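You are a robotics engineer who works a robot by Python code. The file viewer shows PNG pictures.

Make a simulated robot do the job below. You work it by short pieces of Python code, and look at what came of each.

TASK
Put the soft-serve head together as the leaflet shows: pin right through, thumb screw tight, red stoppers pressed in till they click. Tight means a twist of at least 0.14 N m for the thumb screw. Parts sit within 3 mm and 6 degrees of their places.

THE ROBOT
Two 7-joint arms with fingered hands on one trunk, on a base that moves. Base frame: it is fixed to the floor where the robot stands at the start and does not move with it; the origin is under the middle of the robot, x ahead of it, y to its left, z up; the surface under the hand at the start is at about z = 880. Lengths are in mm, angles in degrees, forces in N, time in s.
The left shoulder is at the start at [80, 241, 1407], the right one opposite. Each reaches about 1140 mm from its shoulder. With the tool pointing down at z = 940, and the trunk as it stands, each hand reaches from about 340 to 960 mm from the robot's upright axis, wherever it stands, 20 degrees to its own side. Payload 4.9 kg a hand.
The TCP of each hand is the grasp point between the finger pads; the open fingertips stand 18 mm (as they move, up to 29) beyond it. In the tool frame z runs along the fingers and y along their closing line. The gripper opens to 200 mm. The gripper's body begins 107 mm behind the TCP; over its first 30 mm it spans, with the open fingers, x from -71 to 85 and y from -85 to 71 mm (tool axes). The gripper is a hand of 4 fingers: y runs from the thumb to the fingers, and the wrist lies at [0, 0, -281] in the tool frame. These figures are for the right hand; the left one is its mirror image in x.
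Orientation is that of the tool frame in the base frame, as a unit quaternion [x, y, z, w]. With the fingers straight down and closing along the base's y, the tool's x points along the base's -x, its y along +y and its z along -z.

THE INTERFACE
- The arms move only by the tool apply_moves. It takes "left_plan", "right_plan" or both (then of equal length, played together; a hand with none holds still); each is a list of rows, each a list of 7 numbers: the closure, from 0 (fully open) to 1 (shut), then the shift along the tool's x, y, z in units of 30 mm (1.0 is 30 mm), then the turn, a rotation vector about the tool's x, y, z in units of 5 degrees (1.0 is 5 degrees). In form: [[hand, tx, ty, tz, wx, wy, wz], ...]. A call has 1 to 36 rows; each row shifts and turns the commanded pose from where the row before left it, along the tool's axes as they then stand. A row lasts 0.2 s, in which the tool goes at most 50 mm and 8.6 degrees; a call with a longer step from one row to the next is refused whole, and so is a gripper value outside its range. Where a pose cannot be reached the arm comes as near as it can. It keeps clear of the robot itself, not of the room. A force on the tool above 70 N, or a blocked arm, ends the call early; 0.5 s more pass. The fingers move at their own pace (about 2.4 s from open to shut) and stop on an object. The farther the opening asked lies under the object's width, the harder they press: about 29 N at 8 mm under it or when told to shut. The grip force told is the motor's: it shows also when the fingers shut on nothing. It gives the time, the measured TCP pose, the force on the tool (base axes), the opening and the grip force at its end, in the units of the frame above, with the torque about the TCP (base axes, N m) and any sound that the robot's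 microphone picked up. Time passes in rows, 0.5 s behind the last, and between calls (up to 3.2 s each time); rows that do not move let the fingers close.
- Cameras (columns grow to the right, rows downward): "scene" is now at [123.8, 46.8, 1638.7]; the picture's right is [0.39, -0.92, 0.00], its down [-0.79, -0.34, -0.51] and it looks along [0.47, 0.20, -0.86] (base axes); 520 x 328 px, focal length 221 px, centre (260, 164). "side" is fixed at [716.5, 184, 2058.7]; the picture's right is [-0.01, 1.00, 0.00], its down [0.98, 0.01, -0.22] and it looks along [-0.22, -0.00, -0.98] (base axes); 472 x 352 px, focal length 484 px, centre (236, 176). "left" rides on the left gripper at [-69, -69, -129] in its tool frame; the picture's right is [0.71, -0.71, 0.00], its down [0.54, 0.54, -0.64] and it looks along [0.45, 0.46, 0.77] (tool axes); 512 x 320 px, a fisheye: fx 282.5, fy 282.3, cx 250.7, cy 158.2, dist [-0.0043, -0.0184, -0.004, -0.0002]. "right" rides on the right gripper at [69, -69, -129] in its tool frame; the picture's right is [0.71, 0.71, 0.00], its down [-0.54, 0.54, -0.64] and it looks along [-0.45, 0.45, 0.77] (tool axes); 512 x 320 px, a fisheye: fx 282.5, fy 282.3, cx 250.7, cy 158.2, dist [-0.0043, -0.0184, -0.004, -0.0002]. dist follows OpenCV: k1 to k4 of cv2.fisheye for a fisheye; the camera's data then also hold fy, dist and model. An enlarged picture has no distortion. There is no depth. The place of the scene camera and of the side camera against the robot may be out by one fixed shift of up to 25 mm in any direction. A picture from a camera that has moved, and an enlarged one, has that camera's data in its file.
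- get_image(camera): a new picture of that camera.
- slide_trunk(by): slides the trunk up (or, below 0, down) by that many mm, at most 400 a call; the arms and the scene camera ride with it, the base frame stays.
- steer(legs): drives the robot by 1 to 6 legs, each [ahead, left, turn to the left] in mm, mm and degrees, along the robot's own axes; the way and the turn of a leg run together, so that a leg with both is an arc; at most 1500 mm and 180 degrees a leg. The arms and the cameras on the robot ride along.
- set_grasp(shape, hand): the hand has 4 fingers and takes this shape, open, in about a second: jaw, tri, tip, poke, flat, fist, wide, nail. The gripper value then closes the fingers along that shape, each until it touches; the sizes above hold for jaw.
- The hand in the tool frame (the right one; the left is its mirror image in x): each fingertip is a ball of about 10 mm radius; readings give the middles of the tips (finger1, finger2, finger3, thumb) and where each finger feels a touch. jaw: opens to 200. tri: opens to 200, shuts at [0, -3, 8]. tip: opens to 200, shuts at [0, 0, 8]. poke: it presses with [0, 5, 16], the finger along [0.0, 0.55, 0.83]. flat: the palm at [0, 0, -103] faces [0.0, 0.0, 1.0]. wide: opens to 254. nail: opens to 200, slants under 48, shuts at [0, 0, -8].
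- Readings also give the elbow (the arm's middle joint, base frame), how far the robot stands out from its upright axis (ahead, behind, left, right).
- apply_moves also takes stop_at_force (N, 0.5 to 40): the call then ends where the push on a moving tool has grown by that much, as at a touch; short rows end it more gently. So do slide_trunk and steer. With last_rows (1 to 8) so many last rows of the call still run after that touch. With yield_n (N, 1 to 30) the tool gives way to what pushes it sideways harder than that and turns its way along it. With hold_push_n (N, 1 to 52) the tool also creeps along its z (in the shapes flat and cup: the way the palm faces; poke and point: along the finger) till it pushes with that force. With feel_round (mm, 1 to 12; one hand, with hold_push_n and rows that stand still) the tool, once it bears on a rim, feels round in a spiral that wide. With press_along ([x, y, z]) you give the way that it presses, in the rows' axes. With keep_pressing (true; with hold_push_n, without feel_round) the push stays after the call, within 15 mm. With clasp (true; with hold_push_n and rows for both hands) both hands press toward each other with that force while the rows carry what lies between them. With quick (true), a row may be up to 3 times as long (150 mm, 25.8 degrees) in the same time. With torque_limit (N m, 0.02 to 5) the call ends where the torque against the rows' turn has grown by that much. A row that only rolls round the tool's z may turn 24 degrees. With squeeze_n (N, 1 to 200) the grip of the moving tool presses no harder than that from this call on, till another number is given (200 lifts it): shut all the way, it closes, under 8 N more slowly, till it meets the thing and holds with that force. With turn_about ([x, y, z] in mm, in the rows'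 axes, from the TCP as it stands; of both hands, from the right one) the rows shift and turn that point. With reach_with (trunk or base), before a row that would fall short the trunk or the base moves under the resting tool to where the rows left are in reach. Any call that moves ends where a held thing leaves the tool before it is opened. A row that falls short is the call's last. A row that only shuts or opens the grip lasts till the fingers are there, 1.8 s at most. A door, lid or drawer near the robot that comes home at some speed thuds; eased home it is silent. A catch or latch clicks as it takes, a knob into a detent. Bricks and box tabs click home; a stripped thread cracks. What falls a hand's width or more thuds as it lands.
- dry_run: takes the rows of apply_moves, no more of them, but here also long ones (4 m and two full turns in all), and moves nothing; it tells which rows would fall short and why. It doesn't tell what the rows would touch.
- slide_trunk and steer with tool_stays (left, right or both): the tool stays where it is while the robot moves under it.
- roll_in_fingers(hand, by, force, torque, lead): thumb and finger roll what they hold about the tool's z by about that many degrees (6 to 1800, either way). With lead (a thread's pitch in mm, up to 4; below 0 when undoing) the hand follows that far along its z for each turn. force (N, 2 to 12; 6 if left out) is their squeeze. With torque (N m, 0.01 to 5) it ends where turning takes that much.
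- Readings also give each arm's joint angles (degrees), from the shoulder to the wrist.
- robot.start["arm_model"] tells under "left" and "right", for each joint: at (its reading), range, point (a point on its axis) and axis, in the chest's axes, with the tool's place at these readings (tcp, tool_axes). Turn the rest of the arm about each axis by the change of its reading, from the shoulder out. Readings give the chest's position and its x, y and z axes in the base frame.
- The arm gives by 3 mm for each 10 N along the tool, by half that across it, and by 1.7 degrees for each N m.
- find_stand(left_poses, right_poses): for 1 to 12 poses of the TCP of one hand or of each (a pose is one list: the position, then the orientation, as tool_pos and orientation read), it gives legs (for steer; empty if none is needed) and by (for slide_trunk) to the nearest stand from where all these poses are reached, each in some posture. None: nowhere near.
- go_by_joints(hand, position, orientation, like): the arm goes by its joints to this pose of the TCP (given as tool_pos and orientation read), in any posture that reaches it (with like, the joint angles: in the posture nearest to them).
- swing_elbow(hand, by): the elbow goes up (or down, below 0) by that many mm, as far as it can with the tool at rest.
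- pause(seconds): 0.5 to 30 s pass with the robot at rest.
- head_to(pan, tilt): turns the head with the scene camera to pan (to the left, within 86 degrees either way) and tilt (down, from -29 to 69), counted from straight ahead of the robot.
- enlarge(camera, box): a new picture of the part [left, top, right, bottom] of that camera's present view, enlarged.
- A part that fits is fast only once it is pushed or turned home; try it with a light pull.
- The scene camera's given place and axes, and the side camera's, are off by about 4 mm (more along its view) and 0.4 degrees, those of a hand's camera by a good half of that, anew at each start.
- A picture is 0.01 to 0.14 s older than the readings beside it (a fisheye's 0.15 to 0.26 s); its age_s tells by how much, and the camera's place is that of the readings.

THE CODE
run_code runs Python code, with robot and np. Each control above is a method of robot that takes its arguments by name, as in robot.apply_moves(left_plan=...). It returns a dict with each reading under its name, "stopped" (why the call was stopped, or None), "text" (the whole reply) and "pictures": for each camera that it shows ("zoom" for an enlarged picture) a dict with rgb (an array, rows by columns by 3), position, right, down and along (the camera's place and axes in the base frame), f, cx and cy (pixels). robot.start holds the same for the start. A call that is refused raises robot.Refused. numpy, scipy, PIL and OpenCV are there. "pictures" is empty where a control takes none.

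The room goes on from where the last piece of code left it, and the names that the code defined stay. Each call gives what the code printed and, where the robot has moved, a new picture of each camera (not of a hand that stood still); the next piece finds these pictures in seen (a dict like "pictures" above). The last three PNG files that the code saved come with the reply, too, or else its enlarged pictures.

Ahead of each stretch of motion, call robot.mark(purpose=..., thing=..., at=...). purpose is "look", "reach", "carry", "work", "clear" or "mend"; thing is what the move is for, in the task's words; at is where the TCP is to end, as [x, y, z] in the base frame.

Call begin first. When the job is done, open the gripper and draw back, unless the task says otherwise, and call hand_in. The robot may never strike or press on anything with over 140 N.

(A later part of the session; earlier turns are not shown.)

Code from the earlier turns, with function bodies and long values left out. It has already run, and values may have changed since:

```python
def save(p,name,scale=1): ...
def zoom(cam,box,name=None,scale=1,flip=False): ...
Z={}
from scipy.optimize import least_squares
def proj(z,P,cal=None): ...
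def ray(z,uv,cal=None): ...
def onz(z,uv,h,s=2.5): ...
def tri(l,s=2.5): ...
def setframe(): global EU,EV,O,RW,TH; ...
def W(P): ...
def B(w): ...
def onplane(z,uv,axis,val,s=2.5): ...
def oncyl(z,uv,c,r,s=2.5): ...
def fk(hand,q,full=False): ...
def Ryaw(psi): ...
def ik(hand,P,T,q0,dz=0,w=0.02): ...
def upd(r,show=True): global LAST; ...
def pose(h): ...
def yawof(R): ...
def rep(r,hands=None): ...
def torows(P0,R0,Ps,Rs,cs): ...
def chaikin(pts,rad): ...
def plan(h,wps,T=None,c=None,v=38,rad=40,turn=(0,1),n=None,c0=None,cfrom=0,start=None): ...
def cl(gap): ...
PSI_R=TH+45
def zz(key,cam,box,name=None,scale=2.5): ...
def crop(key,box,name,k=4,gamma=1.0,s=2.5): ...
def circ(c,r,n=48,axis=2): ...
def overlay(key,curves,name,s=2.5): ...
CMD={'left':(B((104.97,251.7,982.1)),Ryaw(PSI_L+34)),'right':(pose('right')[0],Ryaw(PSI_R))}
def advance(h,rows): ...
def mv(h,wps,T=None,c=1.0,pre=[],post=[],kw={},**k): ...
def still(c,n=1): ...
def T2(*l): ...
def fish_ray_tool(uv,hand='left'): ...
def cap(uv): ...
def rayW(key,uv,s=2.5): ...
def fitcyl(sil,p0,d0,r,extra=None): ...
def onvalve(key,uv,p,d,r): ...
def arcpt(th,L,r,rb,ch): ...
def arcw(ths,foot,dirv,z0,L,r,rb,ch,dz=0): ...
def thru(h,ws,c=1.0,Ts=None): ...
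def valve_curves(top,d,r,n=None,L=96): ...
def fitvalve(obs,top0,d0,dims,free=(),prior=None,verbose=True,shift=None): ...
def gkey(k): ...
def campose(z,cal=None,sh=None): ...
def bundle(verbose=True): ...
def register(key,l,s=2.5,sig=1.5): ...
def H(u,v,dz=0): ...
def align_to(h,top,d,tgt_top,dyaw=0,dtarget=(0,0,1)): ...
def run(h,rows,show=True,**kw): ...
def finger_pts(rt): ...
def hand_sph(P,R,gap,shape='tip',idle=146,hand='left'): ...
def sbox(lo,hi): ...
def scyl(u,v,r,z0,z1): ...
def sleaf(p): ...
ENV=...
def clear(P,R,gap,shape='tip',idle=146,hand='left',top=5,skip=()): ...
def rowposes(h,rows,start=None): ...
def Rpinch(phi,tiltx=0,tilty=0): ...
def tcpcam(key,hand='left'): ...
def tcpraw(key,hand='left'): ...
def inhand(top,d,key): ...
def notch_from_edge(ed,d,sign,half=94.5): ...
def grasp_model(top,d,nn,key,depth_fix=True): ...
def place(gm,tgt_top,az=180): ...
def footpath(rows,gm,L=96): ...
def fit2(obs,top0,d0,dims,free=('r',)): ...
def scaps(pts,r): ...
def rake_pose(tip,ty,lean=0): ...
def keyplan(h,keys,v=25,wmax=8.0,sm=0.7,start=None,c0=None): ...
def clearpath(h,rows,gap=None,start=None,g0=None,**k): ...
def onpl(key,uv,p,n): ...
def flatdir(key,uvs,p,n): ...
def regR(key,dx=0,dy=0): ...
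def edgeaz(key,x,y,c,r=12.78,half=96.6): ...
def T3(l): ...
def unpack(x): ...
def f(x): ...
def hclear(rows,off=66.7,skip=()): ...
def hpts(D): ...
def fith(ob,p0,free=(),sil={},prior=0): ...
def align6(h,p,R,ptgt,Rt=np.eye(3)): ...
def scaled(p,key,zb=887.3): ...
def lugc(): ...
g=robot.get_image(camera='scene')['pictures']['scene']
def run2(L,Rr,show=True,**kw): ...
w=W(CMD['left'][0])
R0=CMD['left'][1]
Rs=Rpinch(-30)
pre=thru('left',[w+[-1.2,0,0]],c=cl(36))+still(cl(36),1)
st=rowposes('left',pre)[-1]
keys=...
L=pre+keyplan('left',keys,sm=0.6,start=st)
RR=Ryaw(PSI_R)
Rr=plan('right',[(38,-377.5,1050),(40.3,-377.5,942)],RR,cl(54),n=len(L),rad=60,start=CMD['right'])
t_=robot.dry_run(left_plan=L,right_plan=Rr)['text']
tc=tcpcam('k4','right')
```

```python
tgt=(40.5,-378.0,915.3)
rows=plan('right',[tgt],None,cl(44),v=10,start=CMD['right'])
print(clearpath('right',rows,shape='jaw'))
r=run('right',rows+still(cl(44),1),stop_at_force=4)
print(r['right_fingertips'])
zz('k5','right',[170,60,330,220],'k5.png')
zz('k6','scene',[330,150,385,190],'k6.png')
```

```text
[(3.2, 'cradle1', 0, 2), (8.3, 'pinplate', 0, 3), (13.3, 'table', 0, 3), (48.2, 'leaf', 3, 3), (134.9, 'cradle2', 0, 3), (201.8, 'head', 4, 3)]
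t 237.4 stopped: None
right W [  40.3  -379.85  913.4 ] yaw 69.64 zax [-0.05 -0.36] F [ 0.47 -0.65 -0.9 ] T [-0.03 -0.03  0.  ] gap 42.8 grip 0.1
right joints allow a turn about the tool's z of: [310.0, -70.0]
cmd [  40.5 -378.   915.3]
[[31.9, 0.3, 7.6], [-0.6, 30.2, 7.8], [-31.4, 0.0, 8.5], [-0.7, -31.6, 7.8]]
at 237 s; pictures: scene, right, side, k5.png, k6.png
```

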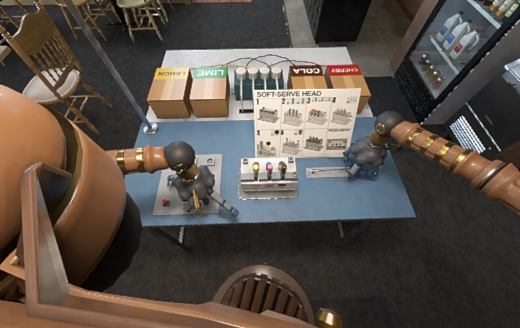

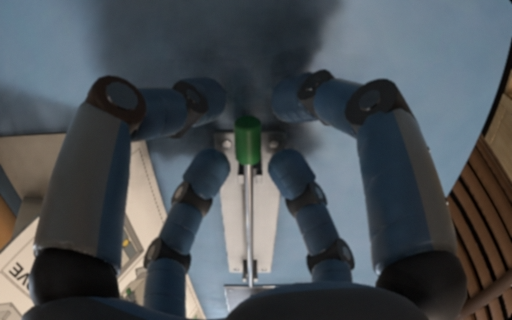

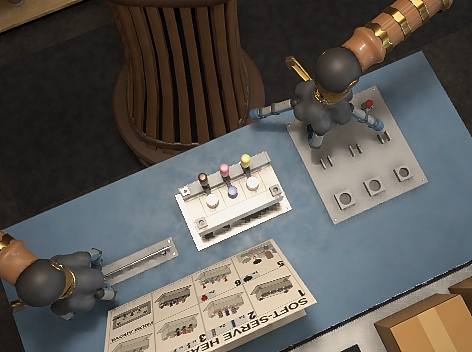

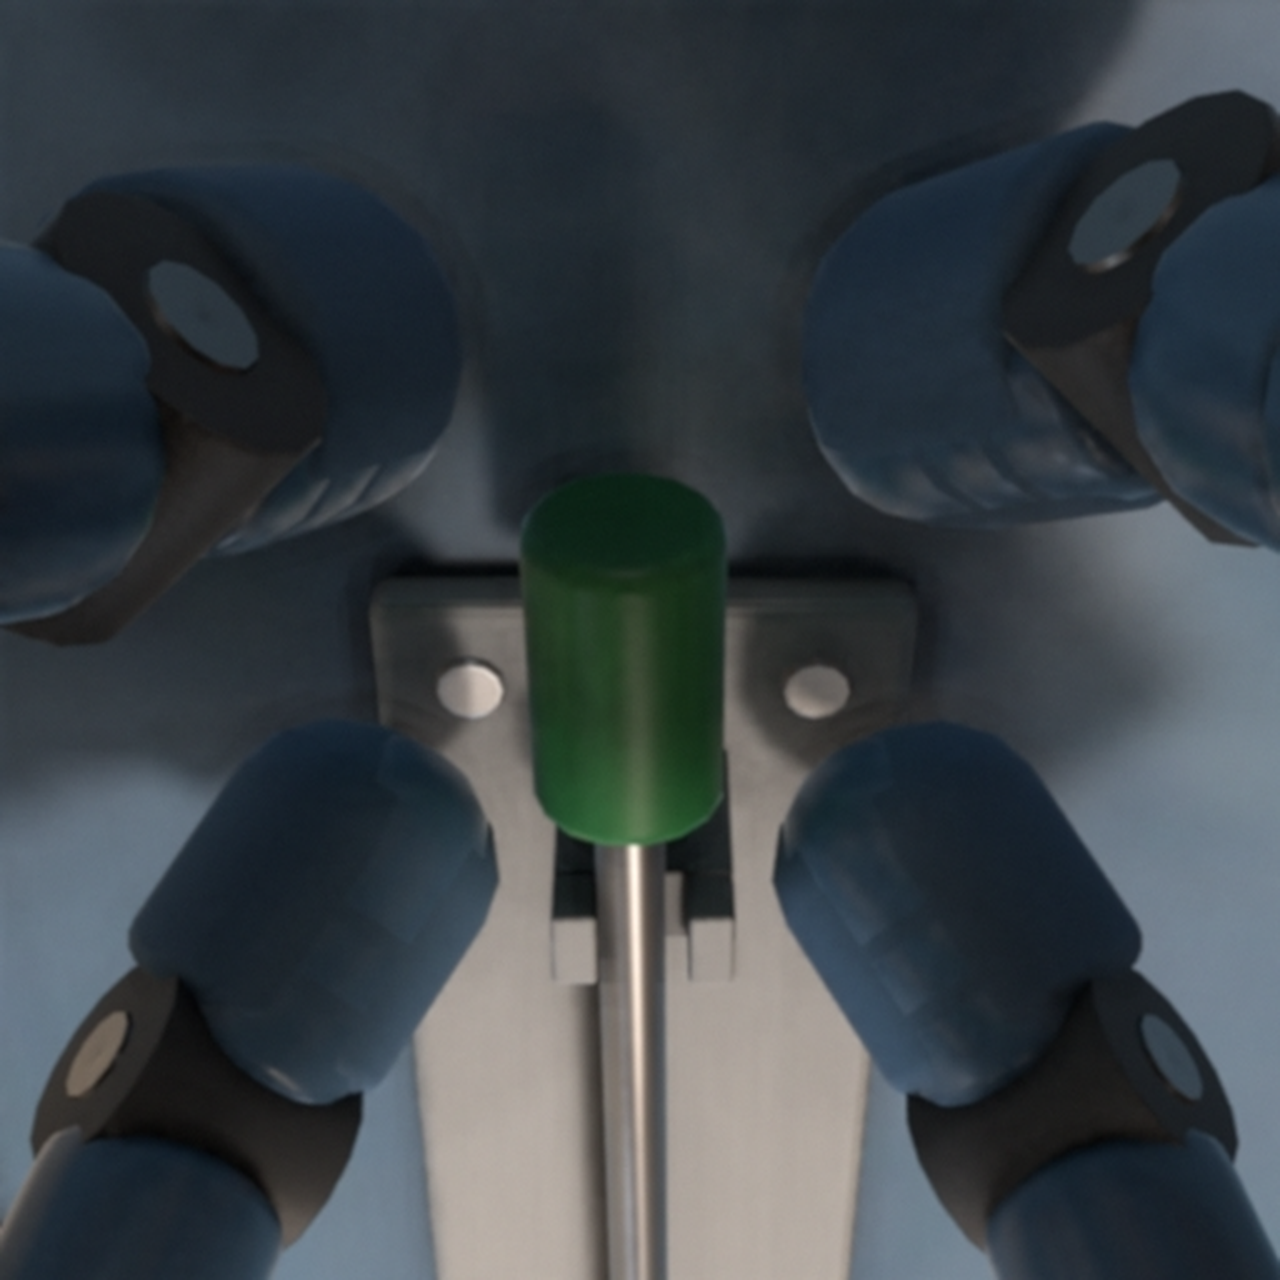

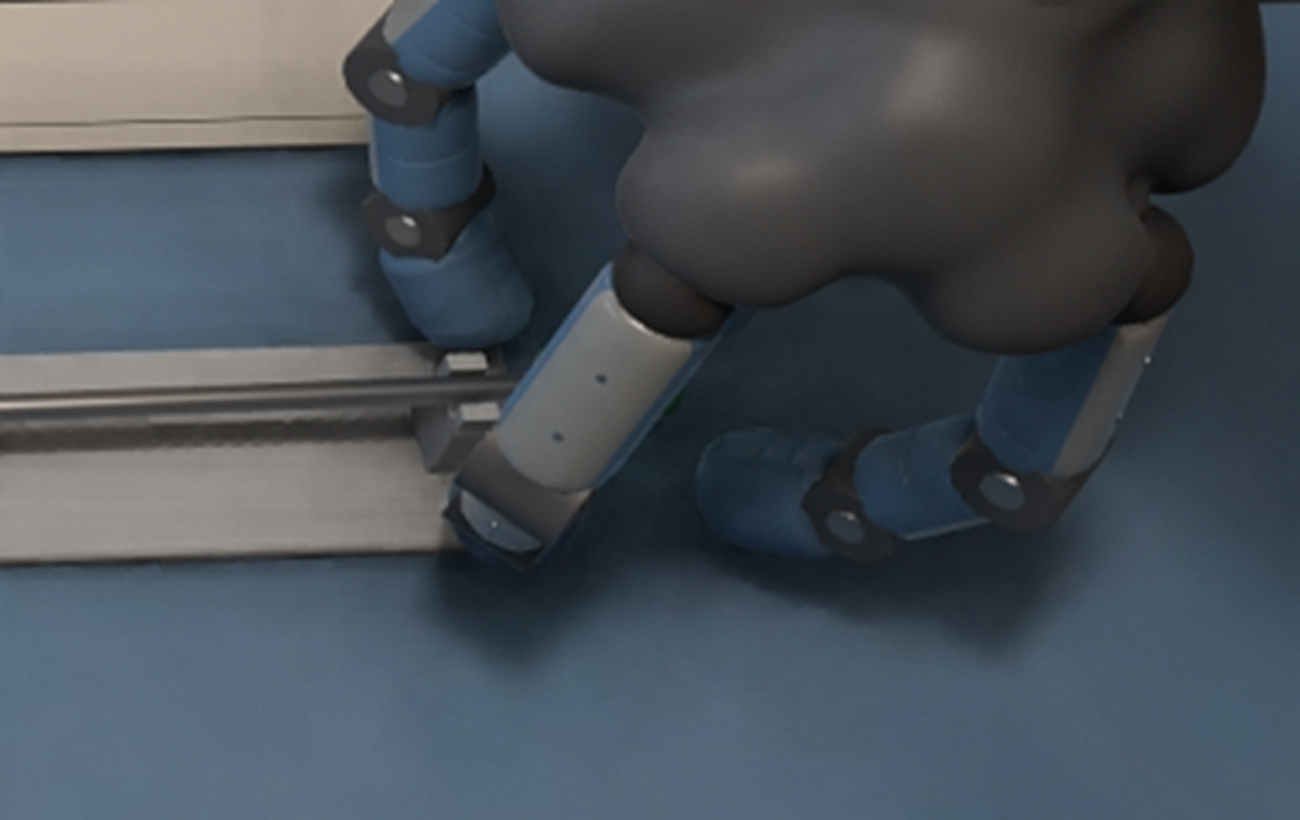

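```python
tgt=(41.0,-376.0,915.8)
r=run('right',thru('right',[tgt],c=cl(42))+still(cl(42),1)+still(1.0,2),squeeze_n=7)
print(r['right_fingertips'])
zz('k7','right',[170,60,330,220],'k7.png')
```

```text
t 239.4 stopped: None
right W [  41.16 -377.72  915.2 ] yaw 69.64 zax [-0.05 -0.36] F [ 0.29  0.64 -0.3 ] T [-0.05 -0.01  0.02] gap 21.6 grip 4.9
left_mean force: [-0.14, 0.05, 0.09]
right_mean force: [-0.04, -0.16, 0.17]
right_touch: [[13.0, -2.0, 8.0], [-2.5, 15.5, 8.2], [-13.2, 4.0, 6.8], [3.4, -13.8, 7.3]]
right joints allow a turn about the tool's z of: [310.0, -70.0]
cmd [  41.  -376.   915.8]
[[21.1, 0.5, 7.8], [1.5, 21.0, 8.6], [-19.4, -1.3, 7.3], [0.6, -19.9, 8.5]]
at 239 s; pictures: scene, right, side, k7.png
```

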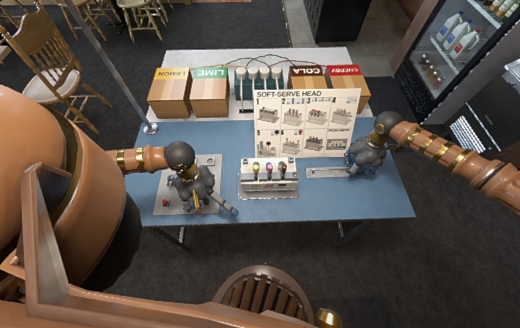

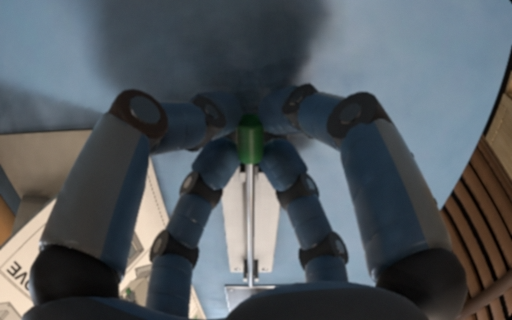

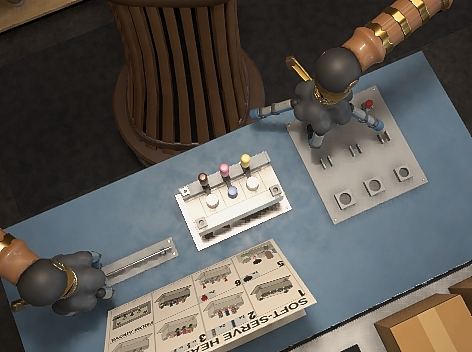

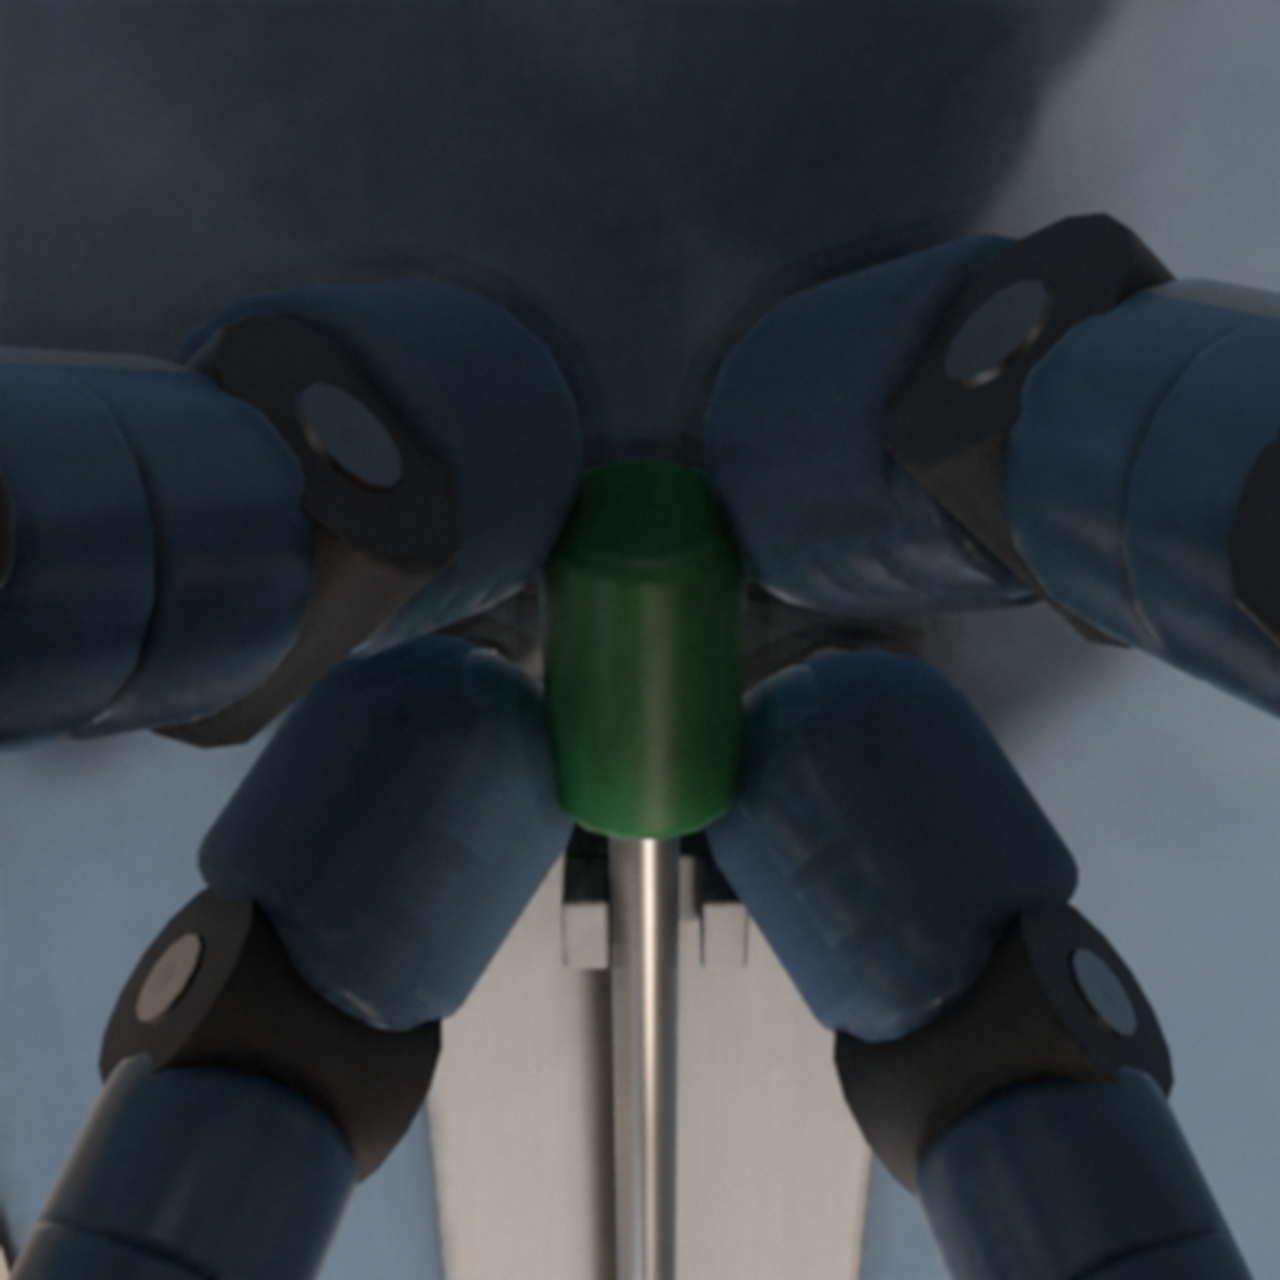

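```python
robot.mark(purpose='carry',thing='pin',at=[float(x) for x in B((-40.8,-313,1022))])
r=run('right',still(1.0,3),squeeze_n=22)
print(r['right_fingertips'])
w=W(CMD['right'][0])
r=run('right',thru('right',[w+[0,0,z_] for z_ in (2,6,11,15)],c=1.0)+still(1.0,2))
print(r['right_fingertips'])
zz('k8','right',[150,90,350,290],'k8.png')
zz('k9','scene',[300,152,365,190],'k9.png')
```

```text
t 240.5 stopped: None
right W [  41.12 -377.81  915.1 ] yaw 69.64 zax [-0.05 -0.36] F [ 0.69 -0.42  0.2 ] T [-0.03  0.01  0.02] gap 21.6 grip 15.7
left_mean force: [0.13, 0.07, 0.08]
right_mean force: [-0.13, -0.01, -0.11]
right_touch: [[12.7, -0.6, 6.1], [-1.9, 14.2, 7.6], [-12.4, 3.5, 5.7], [2.0, -12.3, 6.0]]
right joints allow a turn about the tool's z of: [310.0, -70.0]
cmd [  41.  -376.   915.8]
[[18.5, 2.4, 7.3], [3.4, 18.4, 7.0], [-18.1, -2.2, 7.6], [-0.1, -18.4, 7.5]]
t 242.2 stopped: None
right W [  40.95 -376.74  931.3 ] yaw 69.64 zax [-0.05 -0.36] F [0.62 0.16 0.1 ] T [-0.01 -0.05 -0.02] gap 20.9 grip 15.2
left_mean force: [-0.14, -0.35, -0.12]
right_mean force: [0.28, 0.03, -0.55]
right_touch: [[12.4, -0.7, 6.6], [-2.1, 14.0, 5.9], [-12.9, 3.2, 6.4], [2.1, -12.0, 5.4]]
right joints allow a turn about the tool's z of: [310.0, -70.0]
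cmd [  41.  -376.   930.8]
[[18.7, 0.5, 6.8], [2.7, 18.8, 7.2], [-18.1, -2.2, 7.6], [-0.1, -18.4, 7.5]]
at 242 s; pictures: scene, right, side, k8.png, k9.png
```

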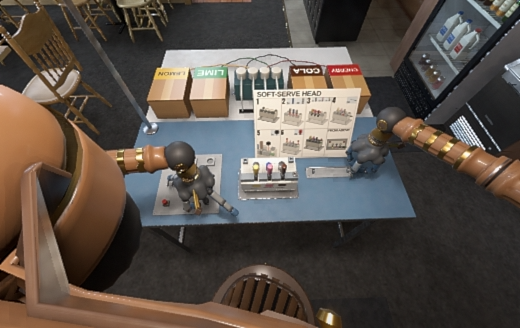

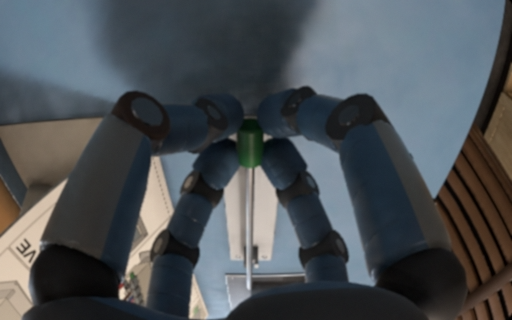

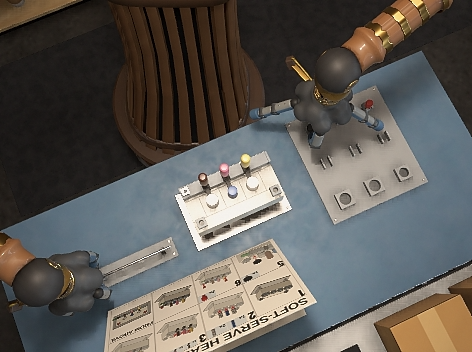

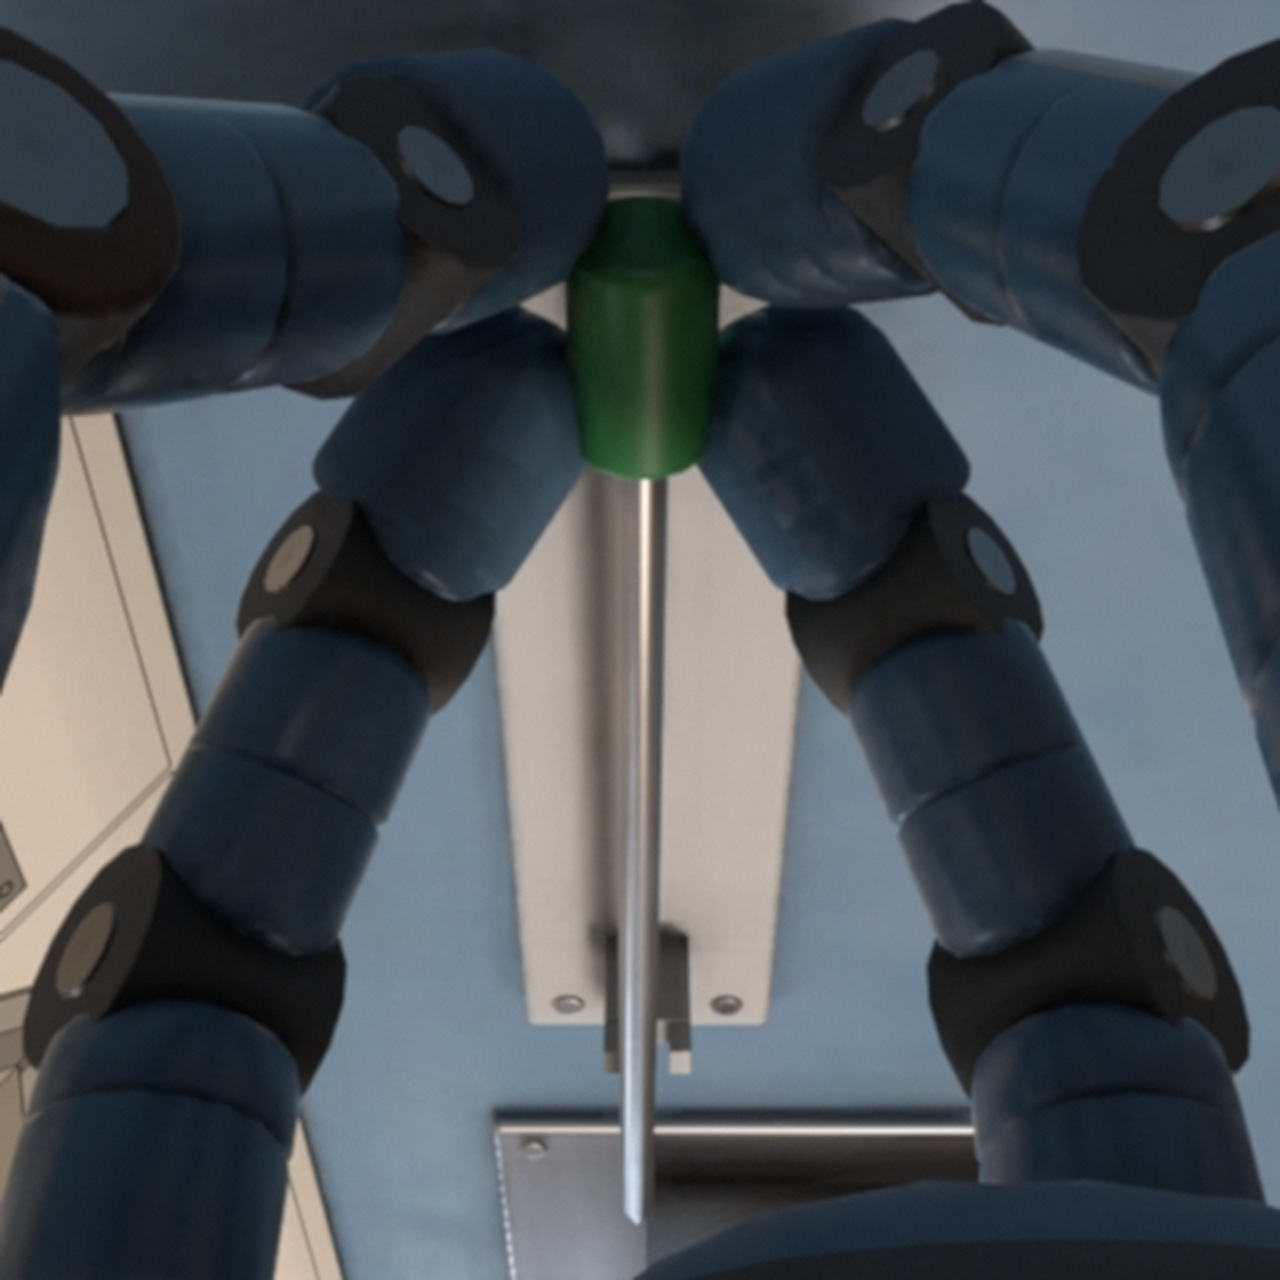

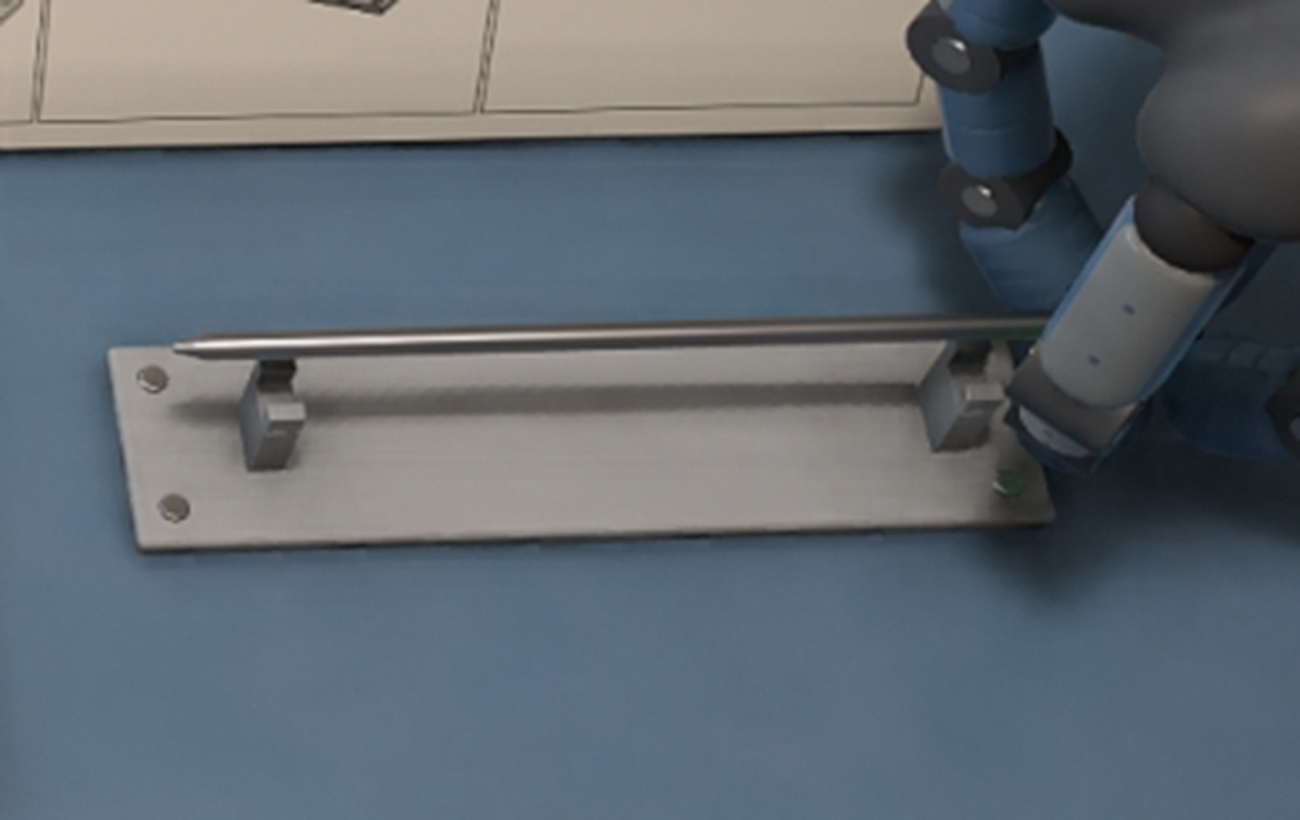

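```python
zz('k10','side',[75,228,185,305],'k10.png')
print(T3([('k8',(635,1223)),('k9',(174,348))]))
def linefit(obs,p0,v0,v1):
    rs=[rayW(k,uv) for k,l in obs.items() for uv in l]
    def f(x):
        a0=np.array([x[0],v0,x[1]]);a1=np.array([x[2],v1,x[3]]);d=(a1-a0)/np.linalg.norm(a1-a0);o=[]
        for a,b in rs:
            n=np.cross(b,d);o.append((a-a0)@n/np.linalg.norm(n))
        return o
    s=least_squares(f,[p0[0],p0[1],p0[0],p0[1]]);x=s.x
    print('line: at v=%.0f u %.2f z %.2f; at v=%.0f u %.2f z %.2f; yaw %.2f pitch %.2f rms %.2f'%(v0,x[0],x[1],v1,x[2],x[3],np.degrees(np.arctan2(-(x[2]-x[0]),v1-v0)),np.degrees(np.arctan2(x[3]-x[1],v1-v0)),np.sqrt(np.mean(s.fun**2))))
    return x
```

```text
(array([  41.05, -173.46,  930.28]), array([0.88, 0.88]))
at 242 s; pictures: k10.png
```

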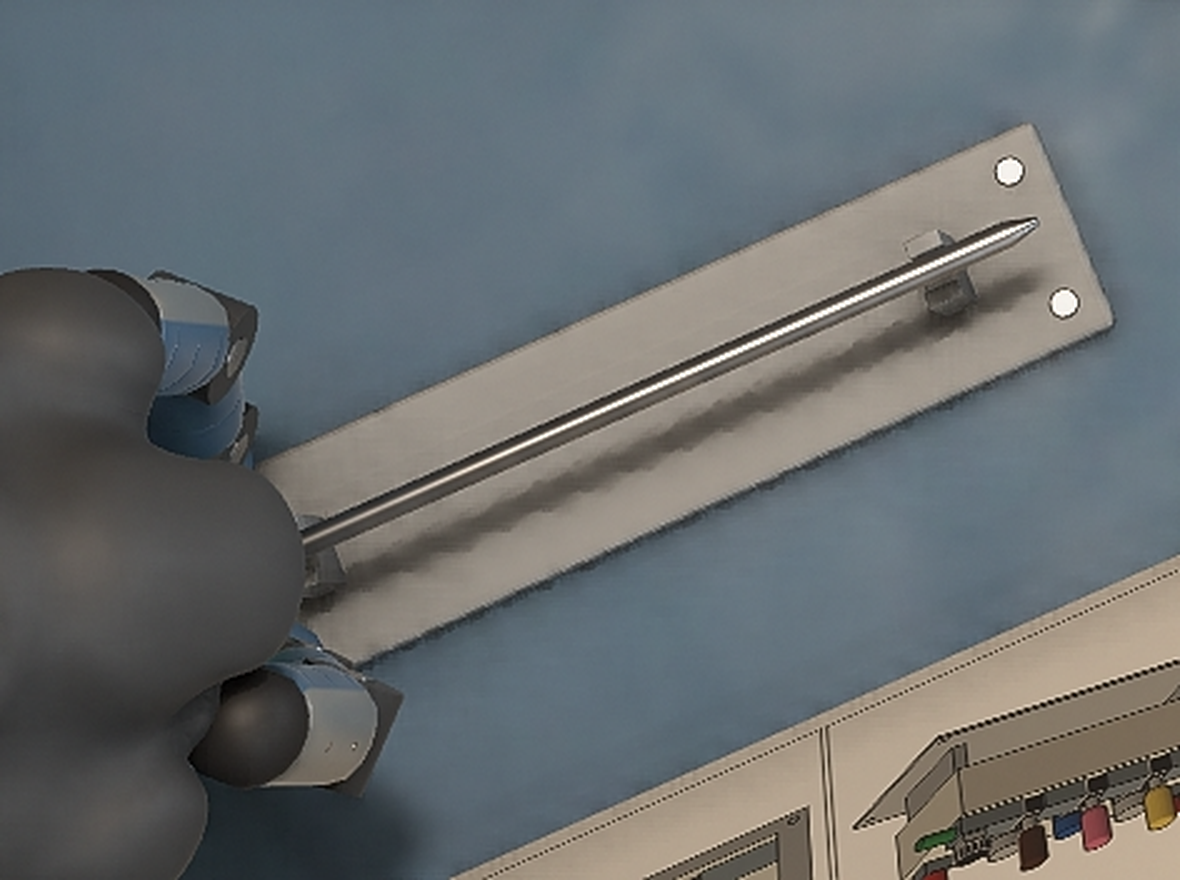

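```python
print('before');linefit({'k2':[(1040,222),(228,584)],'k3':[(162,370),(1045,343)]},(40,908),-365,-175)
print('after');x=linefit({'k10':[(1037,223),(310,541)],'k9':[(174,348),(1000,327)]},(40,925),-365,-175)
print(T3([('k10',(1037,223)),('k9',(174,348))]))
print([onplane(Z['k8'],uv,2,z_) for uv,z_ in [((635,1223),928),((641,500),925)]],tcpcam('k8','right'))
```

```text
before
line: at v=-365 u 40.23 z 907.76; at v=-175 u 40.04 z 907.52; yaw 0.06 pitch -0.07 rms 0.00
after
line: at v=-365 u 41.20 z 927.09; at v=-175 u 42.30 z 926.30; yaw -0.33 pitch -0.24 rms 0.00
(array([  42.27, -174.44,  926.39]), array([0.15, 0.15]))
[array([  41.85, -167.12,  928.  ]), array([  40.91, -349.39,  925.  ])] [  40.29 -378.04  931.43]
at 242 s; pictures: none, as the robot has not moved
```

```python
def pinalign(x,v0,v1,tip,ttip,h='right'):
    a0=np.array([x[0],v0,x[1]]);a1=np.array([x[2],v1,x[3]]);d=(a1-a0)/np.linalg.norm(a1-a0)
    return align_to(h,np.array(tip),d,ttip,0,(0,1,0))
w1,R1=pinalign(x,-365,-175,(42.3,-174.4,926.3),(-40.8,-111.5,1013.9));print(w1,yawof(R1))
w=W(CMD['right'][0])
rows=plan('right',[w+[-5,0,40],w1+[0,-40,0],w1],R1,1.0,v=20,rad=40,start=CMD['right'])
print(len(rows),clearpath('right',rows,gap=20,shape='jaw'))
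t_=robot.dry_run(right_plan=rows)['text'];print(t_[:100])
r=run('right',rows+still(1.0,1))
zz('k11','right',[210,240,290,305],'k11.png')
zz('k12','side',[125,175,200,232],'k12.png')
zz('k13','scene',[278,168,338,206],'k13.png')
```

```text
[ -40.93 -313.12 1017.56] 69.79541513724291
11 [(5.9, 'cradle1', 0, 0), (28.8, 'pinplate', 3, 0), (33.8, 'table', 1, 0), (65.9, 'leaf', 3, 0), (141.3, 'cradle2', 3, 10), (159.3, 'lugs', 3, 10)]
every row is in reach
right fingertips at the last pose, as now bent (base frame): [[604.0, -135.0, 
t 243.5 stopped: stopped in row 5 (right hand): the held thing left the tool; the commanded pose is now the measured one
right W [  31.49 -375.07  962.8 ] yaw 69.48 zax [-0.03 -0.47] F [1.12 0.04 0.  ] T [0.02 0.   0.01] gap 9.5 grip 0.1
right joints allow a turn about the tool's z of: [310.0, -70.0]
stopped in row 5 (right hand): the held thing left the tool; the commanded pose is now the measured one
cmd [  31.49 -375.07  962.8 ]
at 244 s; pictures: scene, right, side, k11.png, k12.png, k13.png
```

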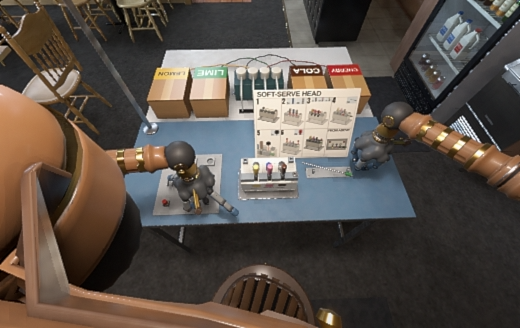

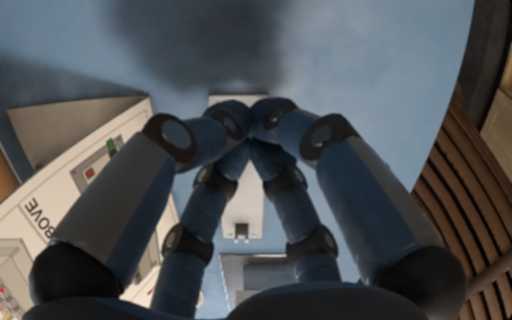

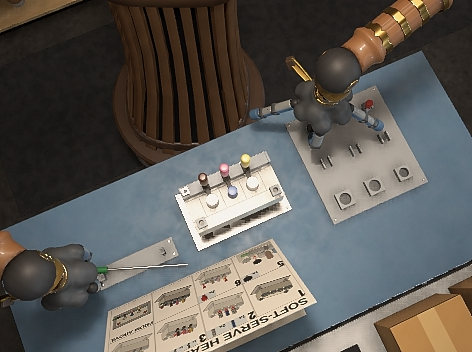

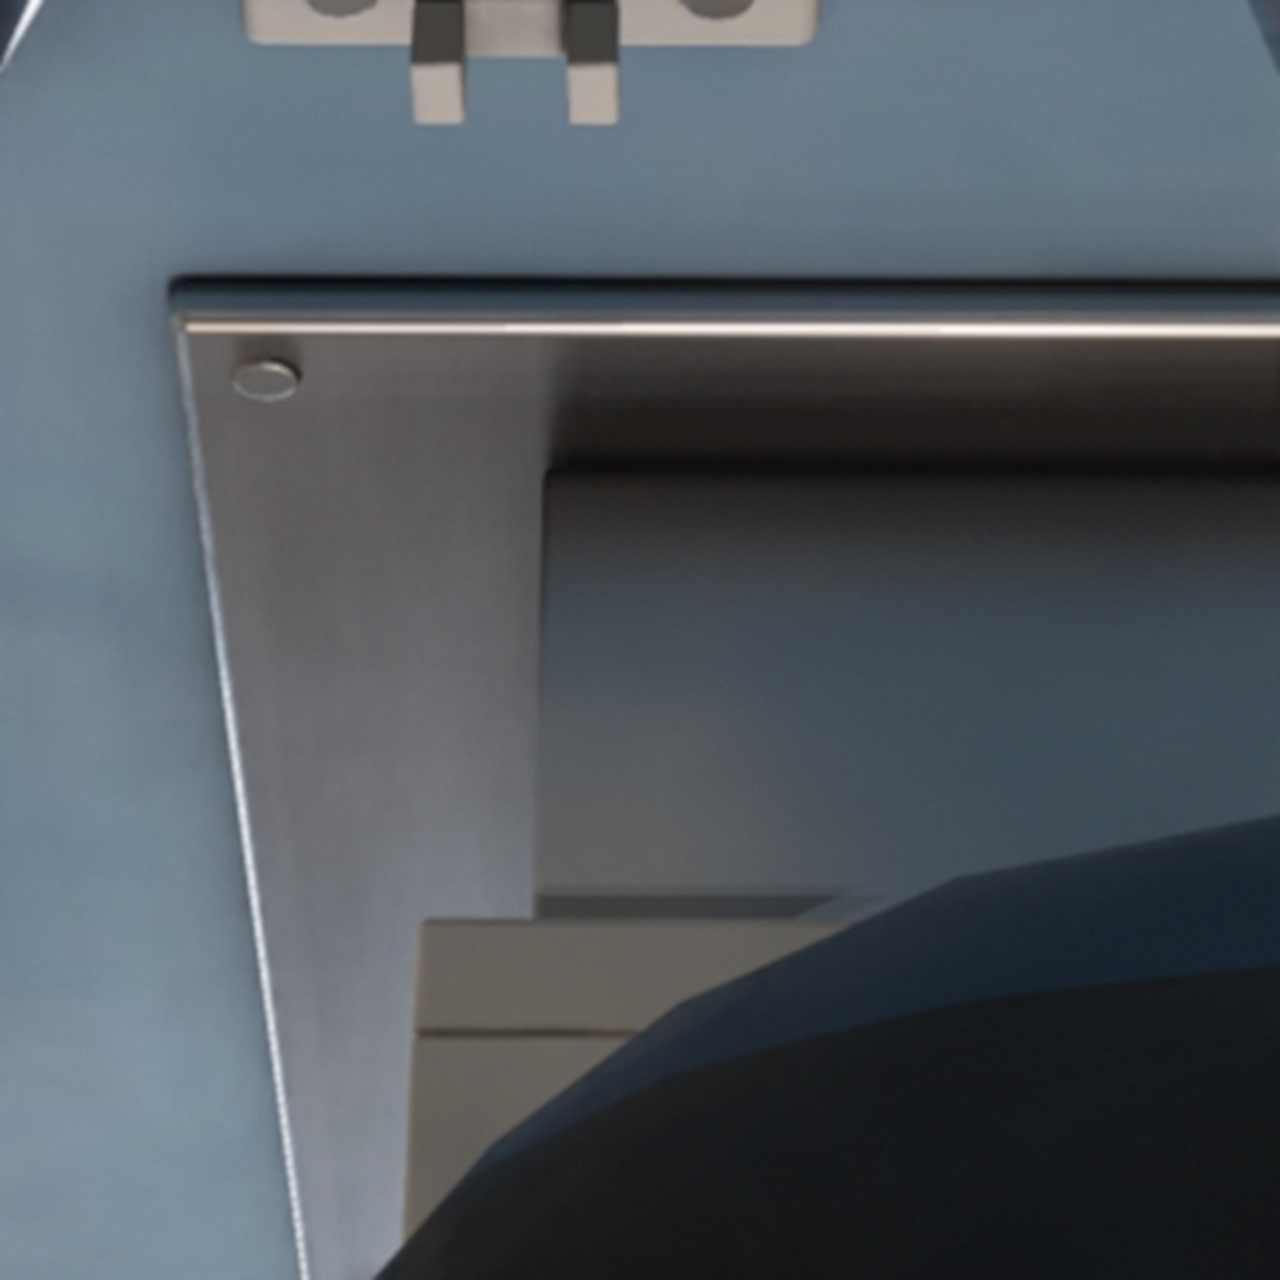

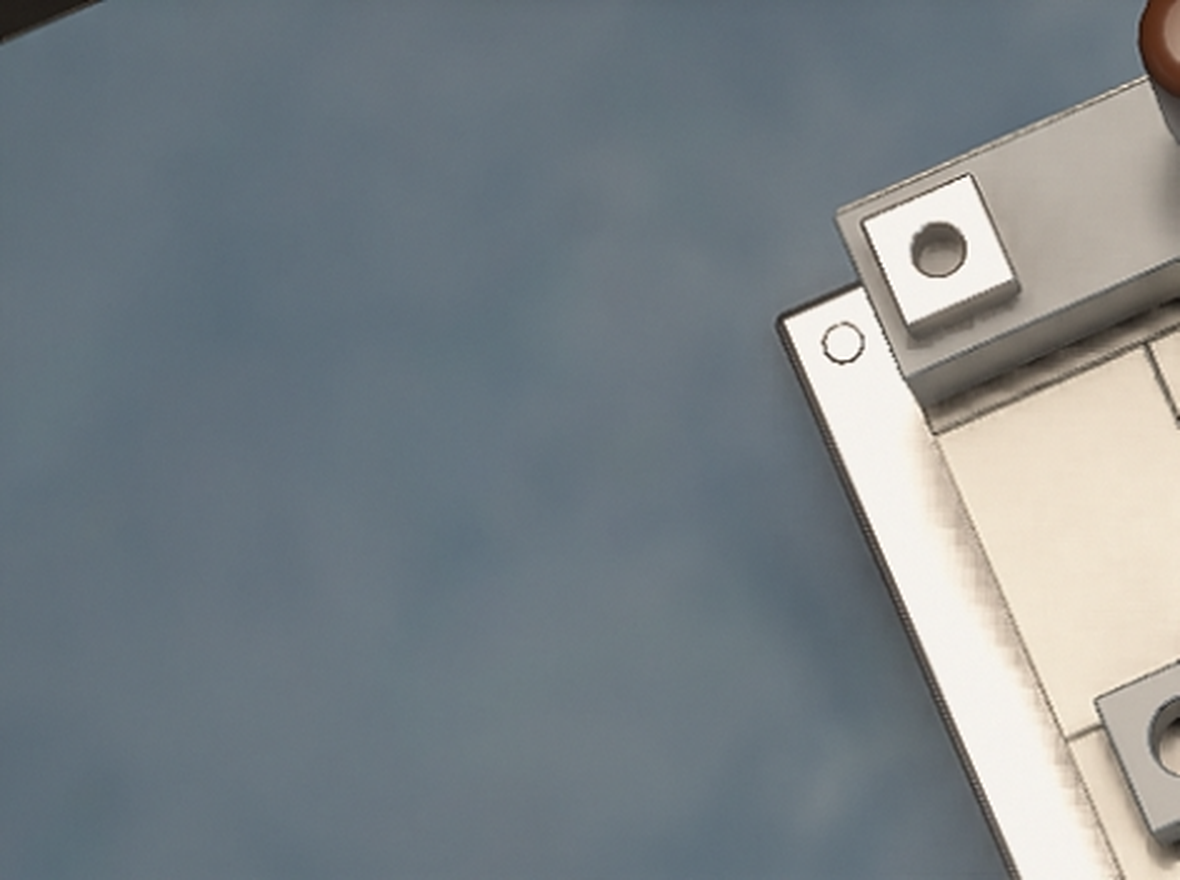

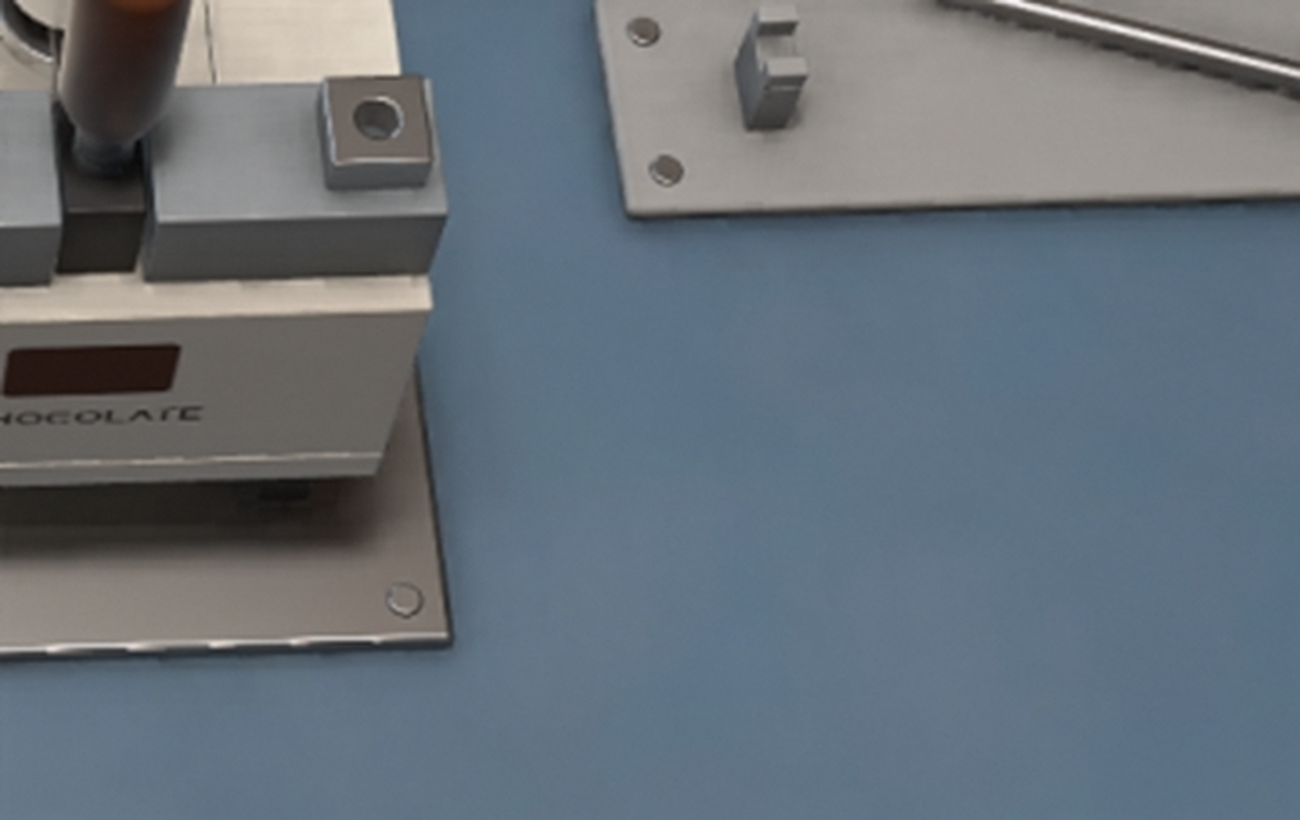

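```python
zz('d1','side',[85,225,200,305],'d1.png')
zz('d2','scene',[296,150,366,190],'d2.png')
print(r['text'])
```

```text
clock: 243.5
left_tool_pos: [335.7, 379.9, 956.2]
left_orientation: [0.74, 0.673, 0.002, 0.0]
left_force: [-0.1, 0.6, -0.2]
left_torque: [-0.05, 0.0, 0.02]
left_finger_gap: 44.6
left_grip_force: 0.1
left_shape: tip
left_fingertips: [[-142.8, -1.1, -10.8], [-0.1, 31.0, 8.4], [146.2, -0.1, -12.8], [-0.2, -32.1, 8.5]]
left_joint angles: [97.8, 73.8, -131.7, 138.8, 46.2, -77.8, 46.7]
left_elbow: [54.1, 660.9, 1354.9]
right_tool_pos: [703.1, -142.4, 962.8]
right_orientation: [-0.57, 0.822, -0.004, -0.001]
right_force: [1.0, 0.5, 0.0]
right_torque: [0.02, 0.01, 0.01]
right_finger_gap: 9.5
right_grip_force: 0.1
right_shape: jaw
right_fingertips: [[15.5, -0.3, 7.4], [-0.3, 15.0, 8.8], [-14.4, -0.6, 8.1], [-0.3, -14.0, 7.8]]
right_joint angles: [37.8, 69.6, -102.0, 89.8, 68.6, -78.2, -103.1]
right_elbow: [432.7, -463.8, 1343.7]
right joints allow a turn about the tool's z of: [310.0, -70.0]
trunk travel left (down, up): [-524.0, 316.0]
robot x, y, heading: [2.0, 1.9, -0.0]
stands out: [773.0, 300.0, 763.0, 532.0]
chest position: [16.1, 12.3, 1508.6]
chest axes: [[0.9999, -0.0001, -0.0104], [0.0001, 1.0, -0.0078], [0.0104, 0.0078, 0.9999]]
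head pan, tilt: [23.2, 58.4]
stopped in row 5 (right hand): the held thing left the tool; the commanded pose is now the measured one
at 244 s; pictures: d1.png, d2.png
```

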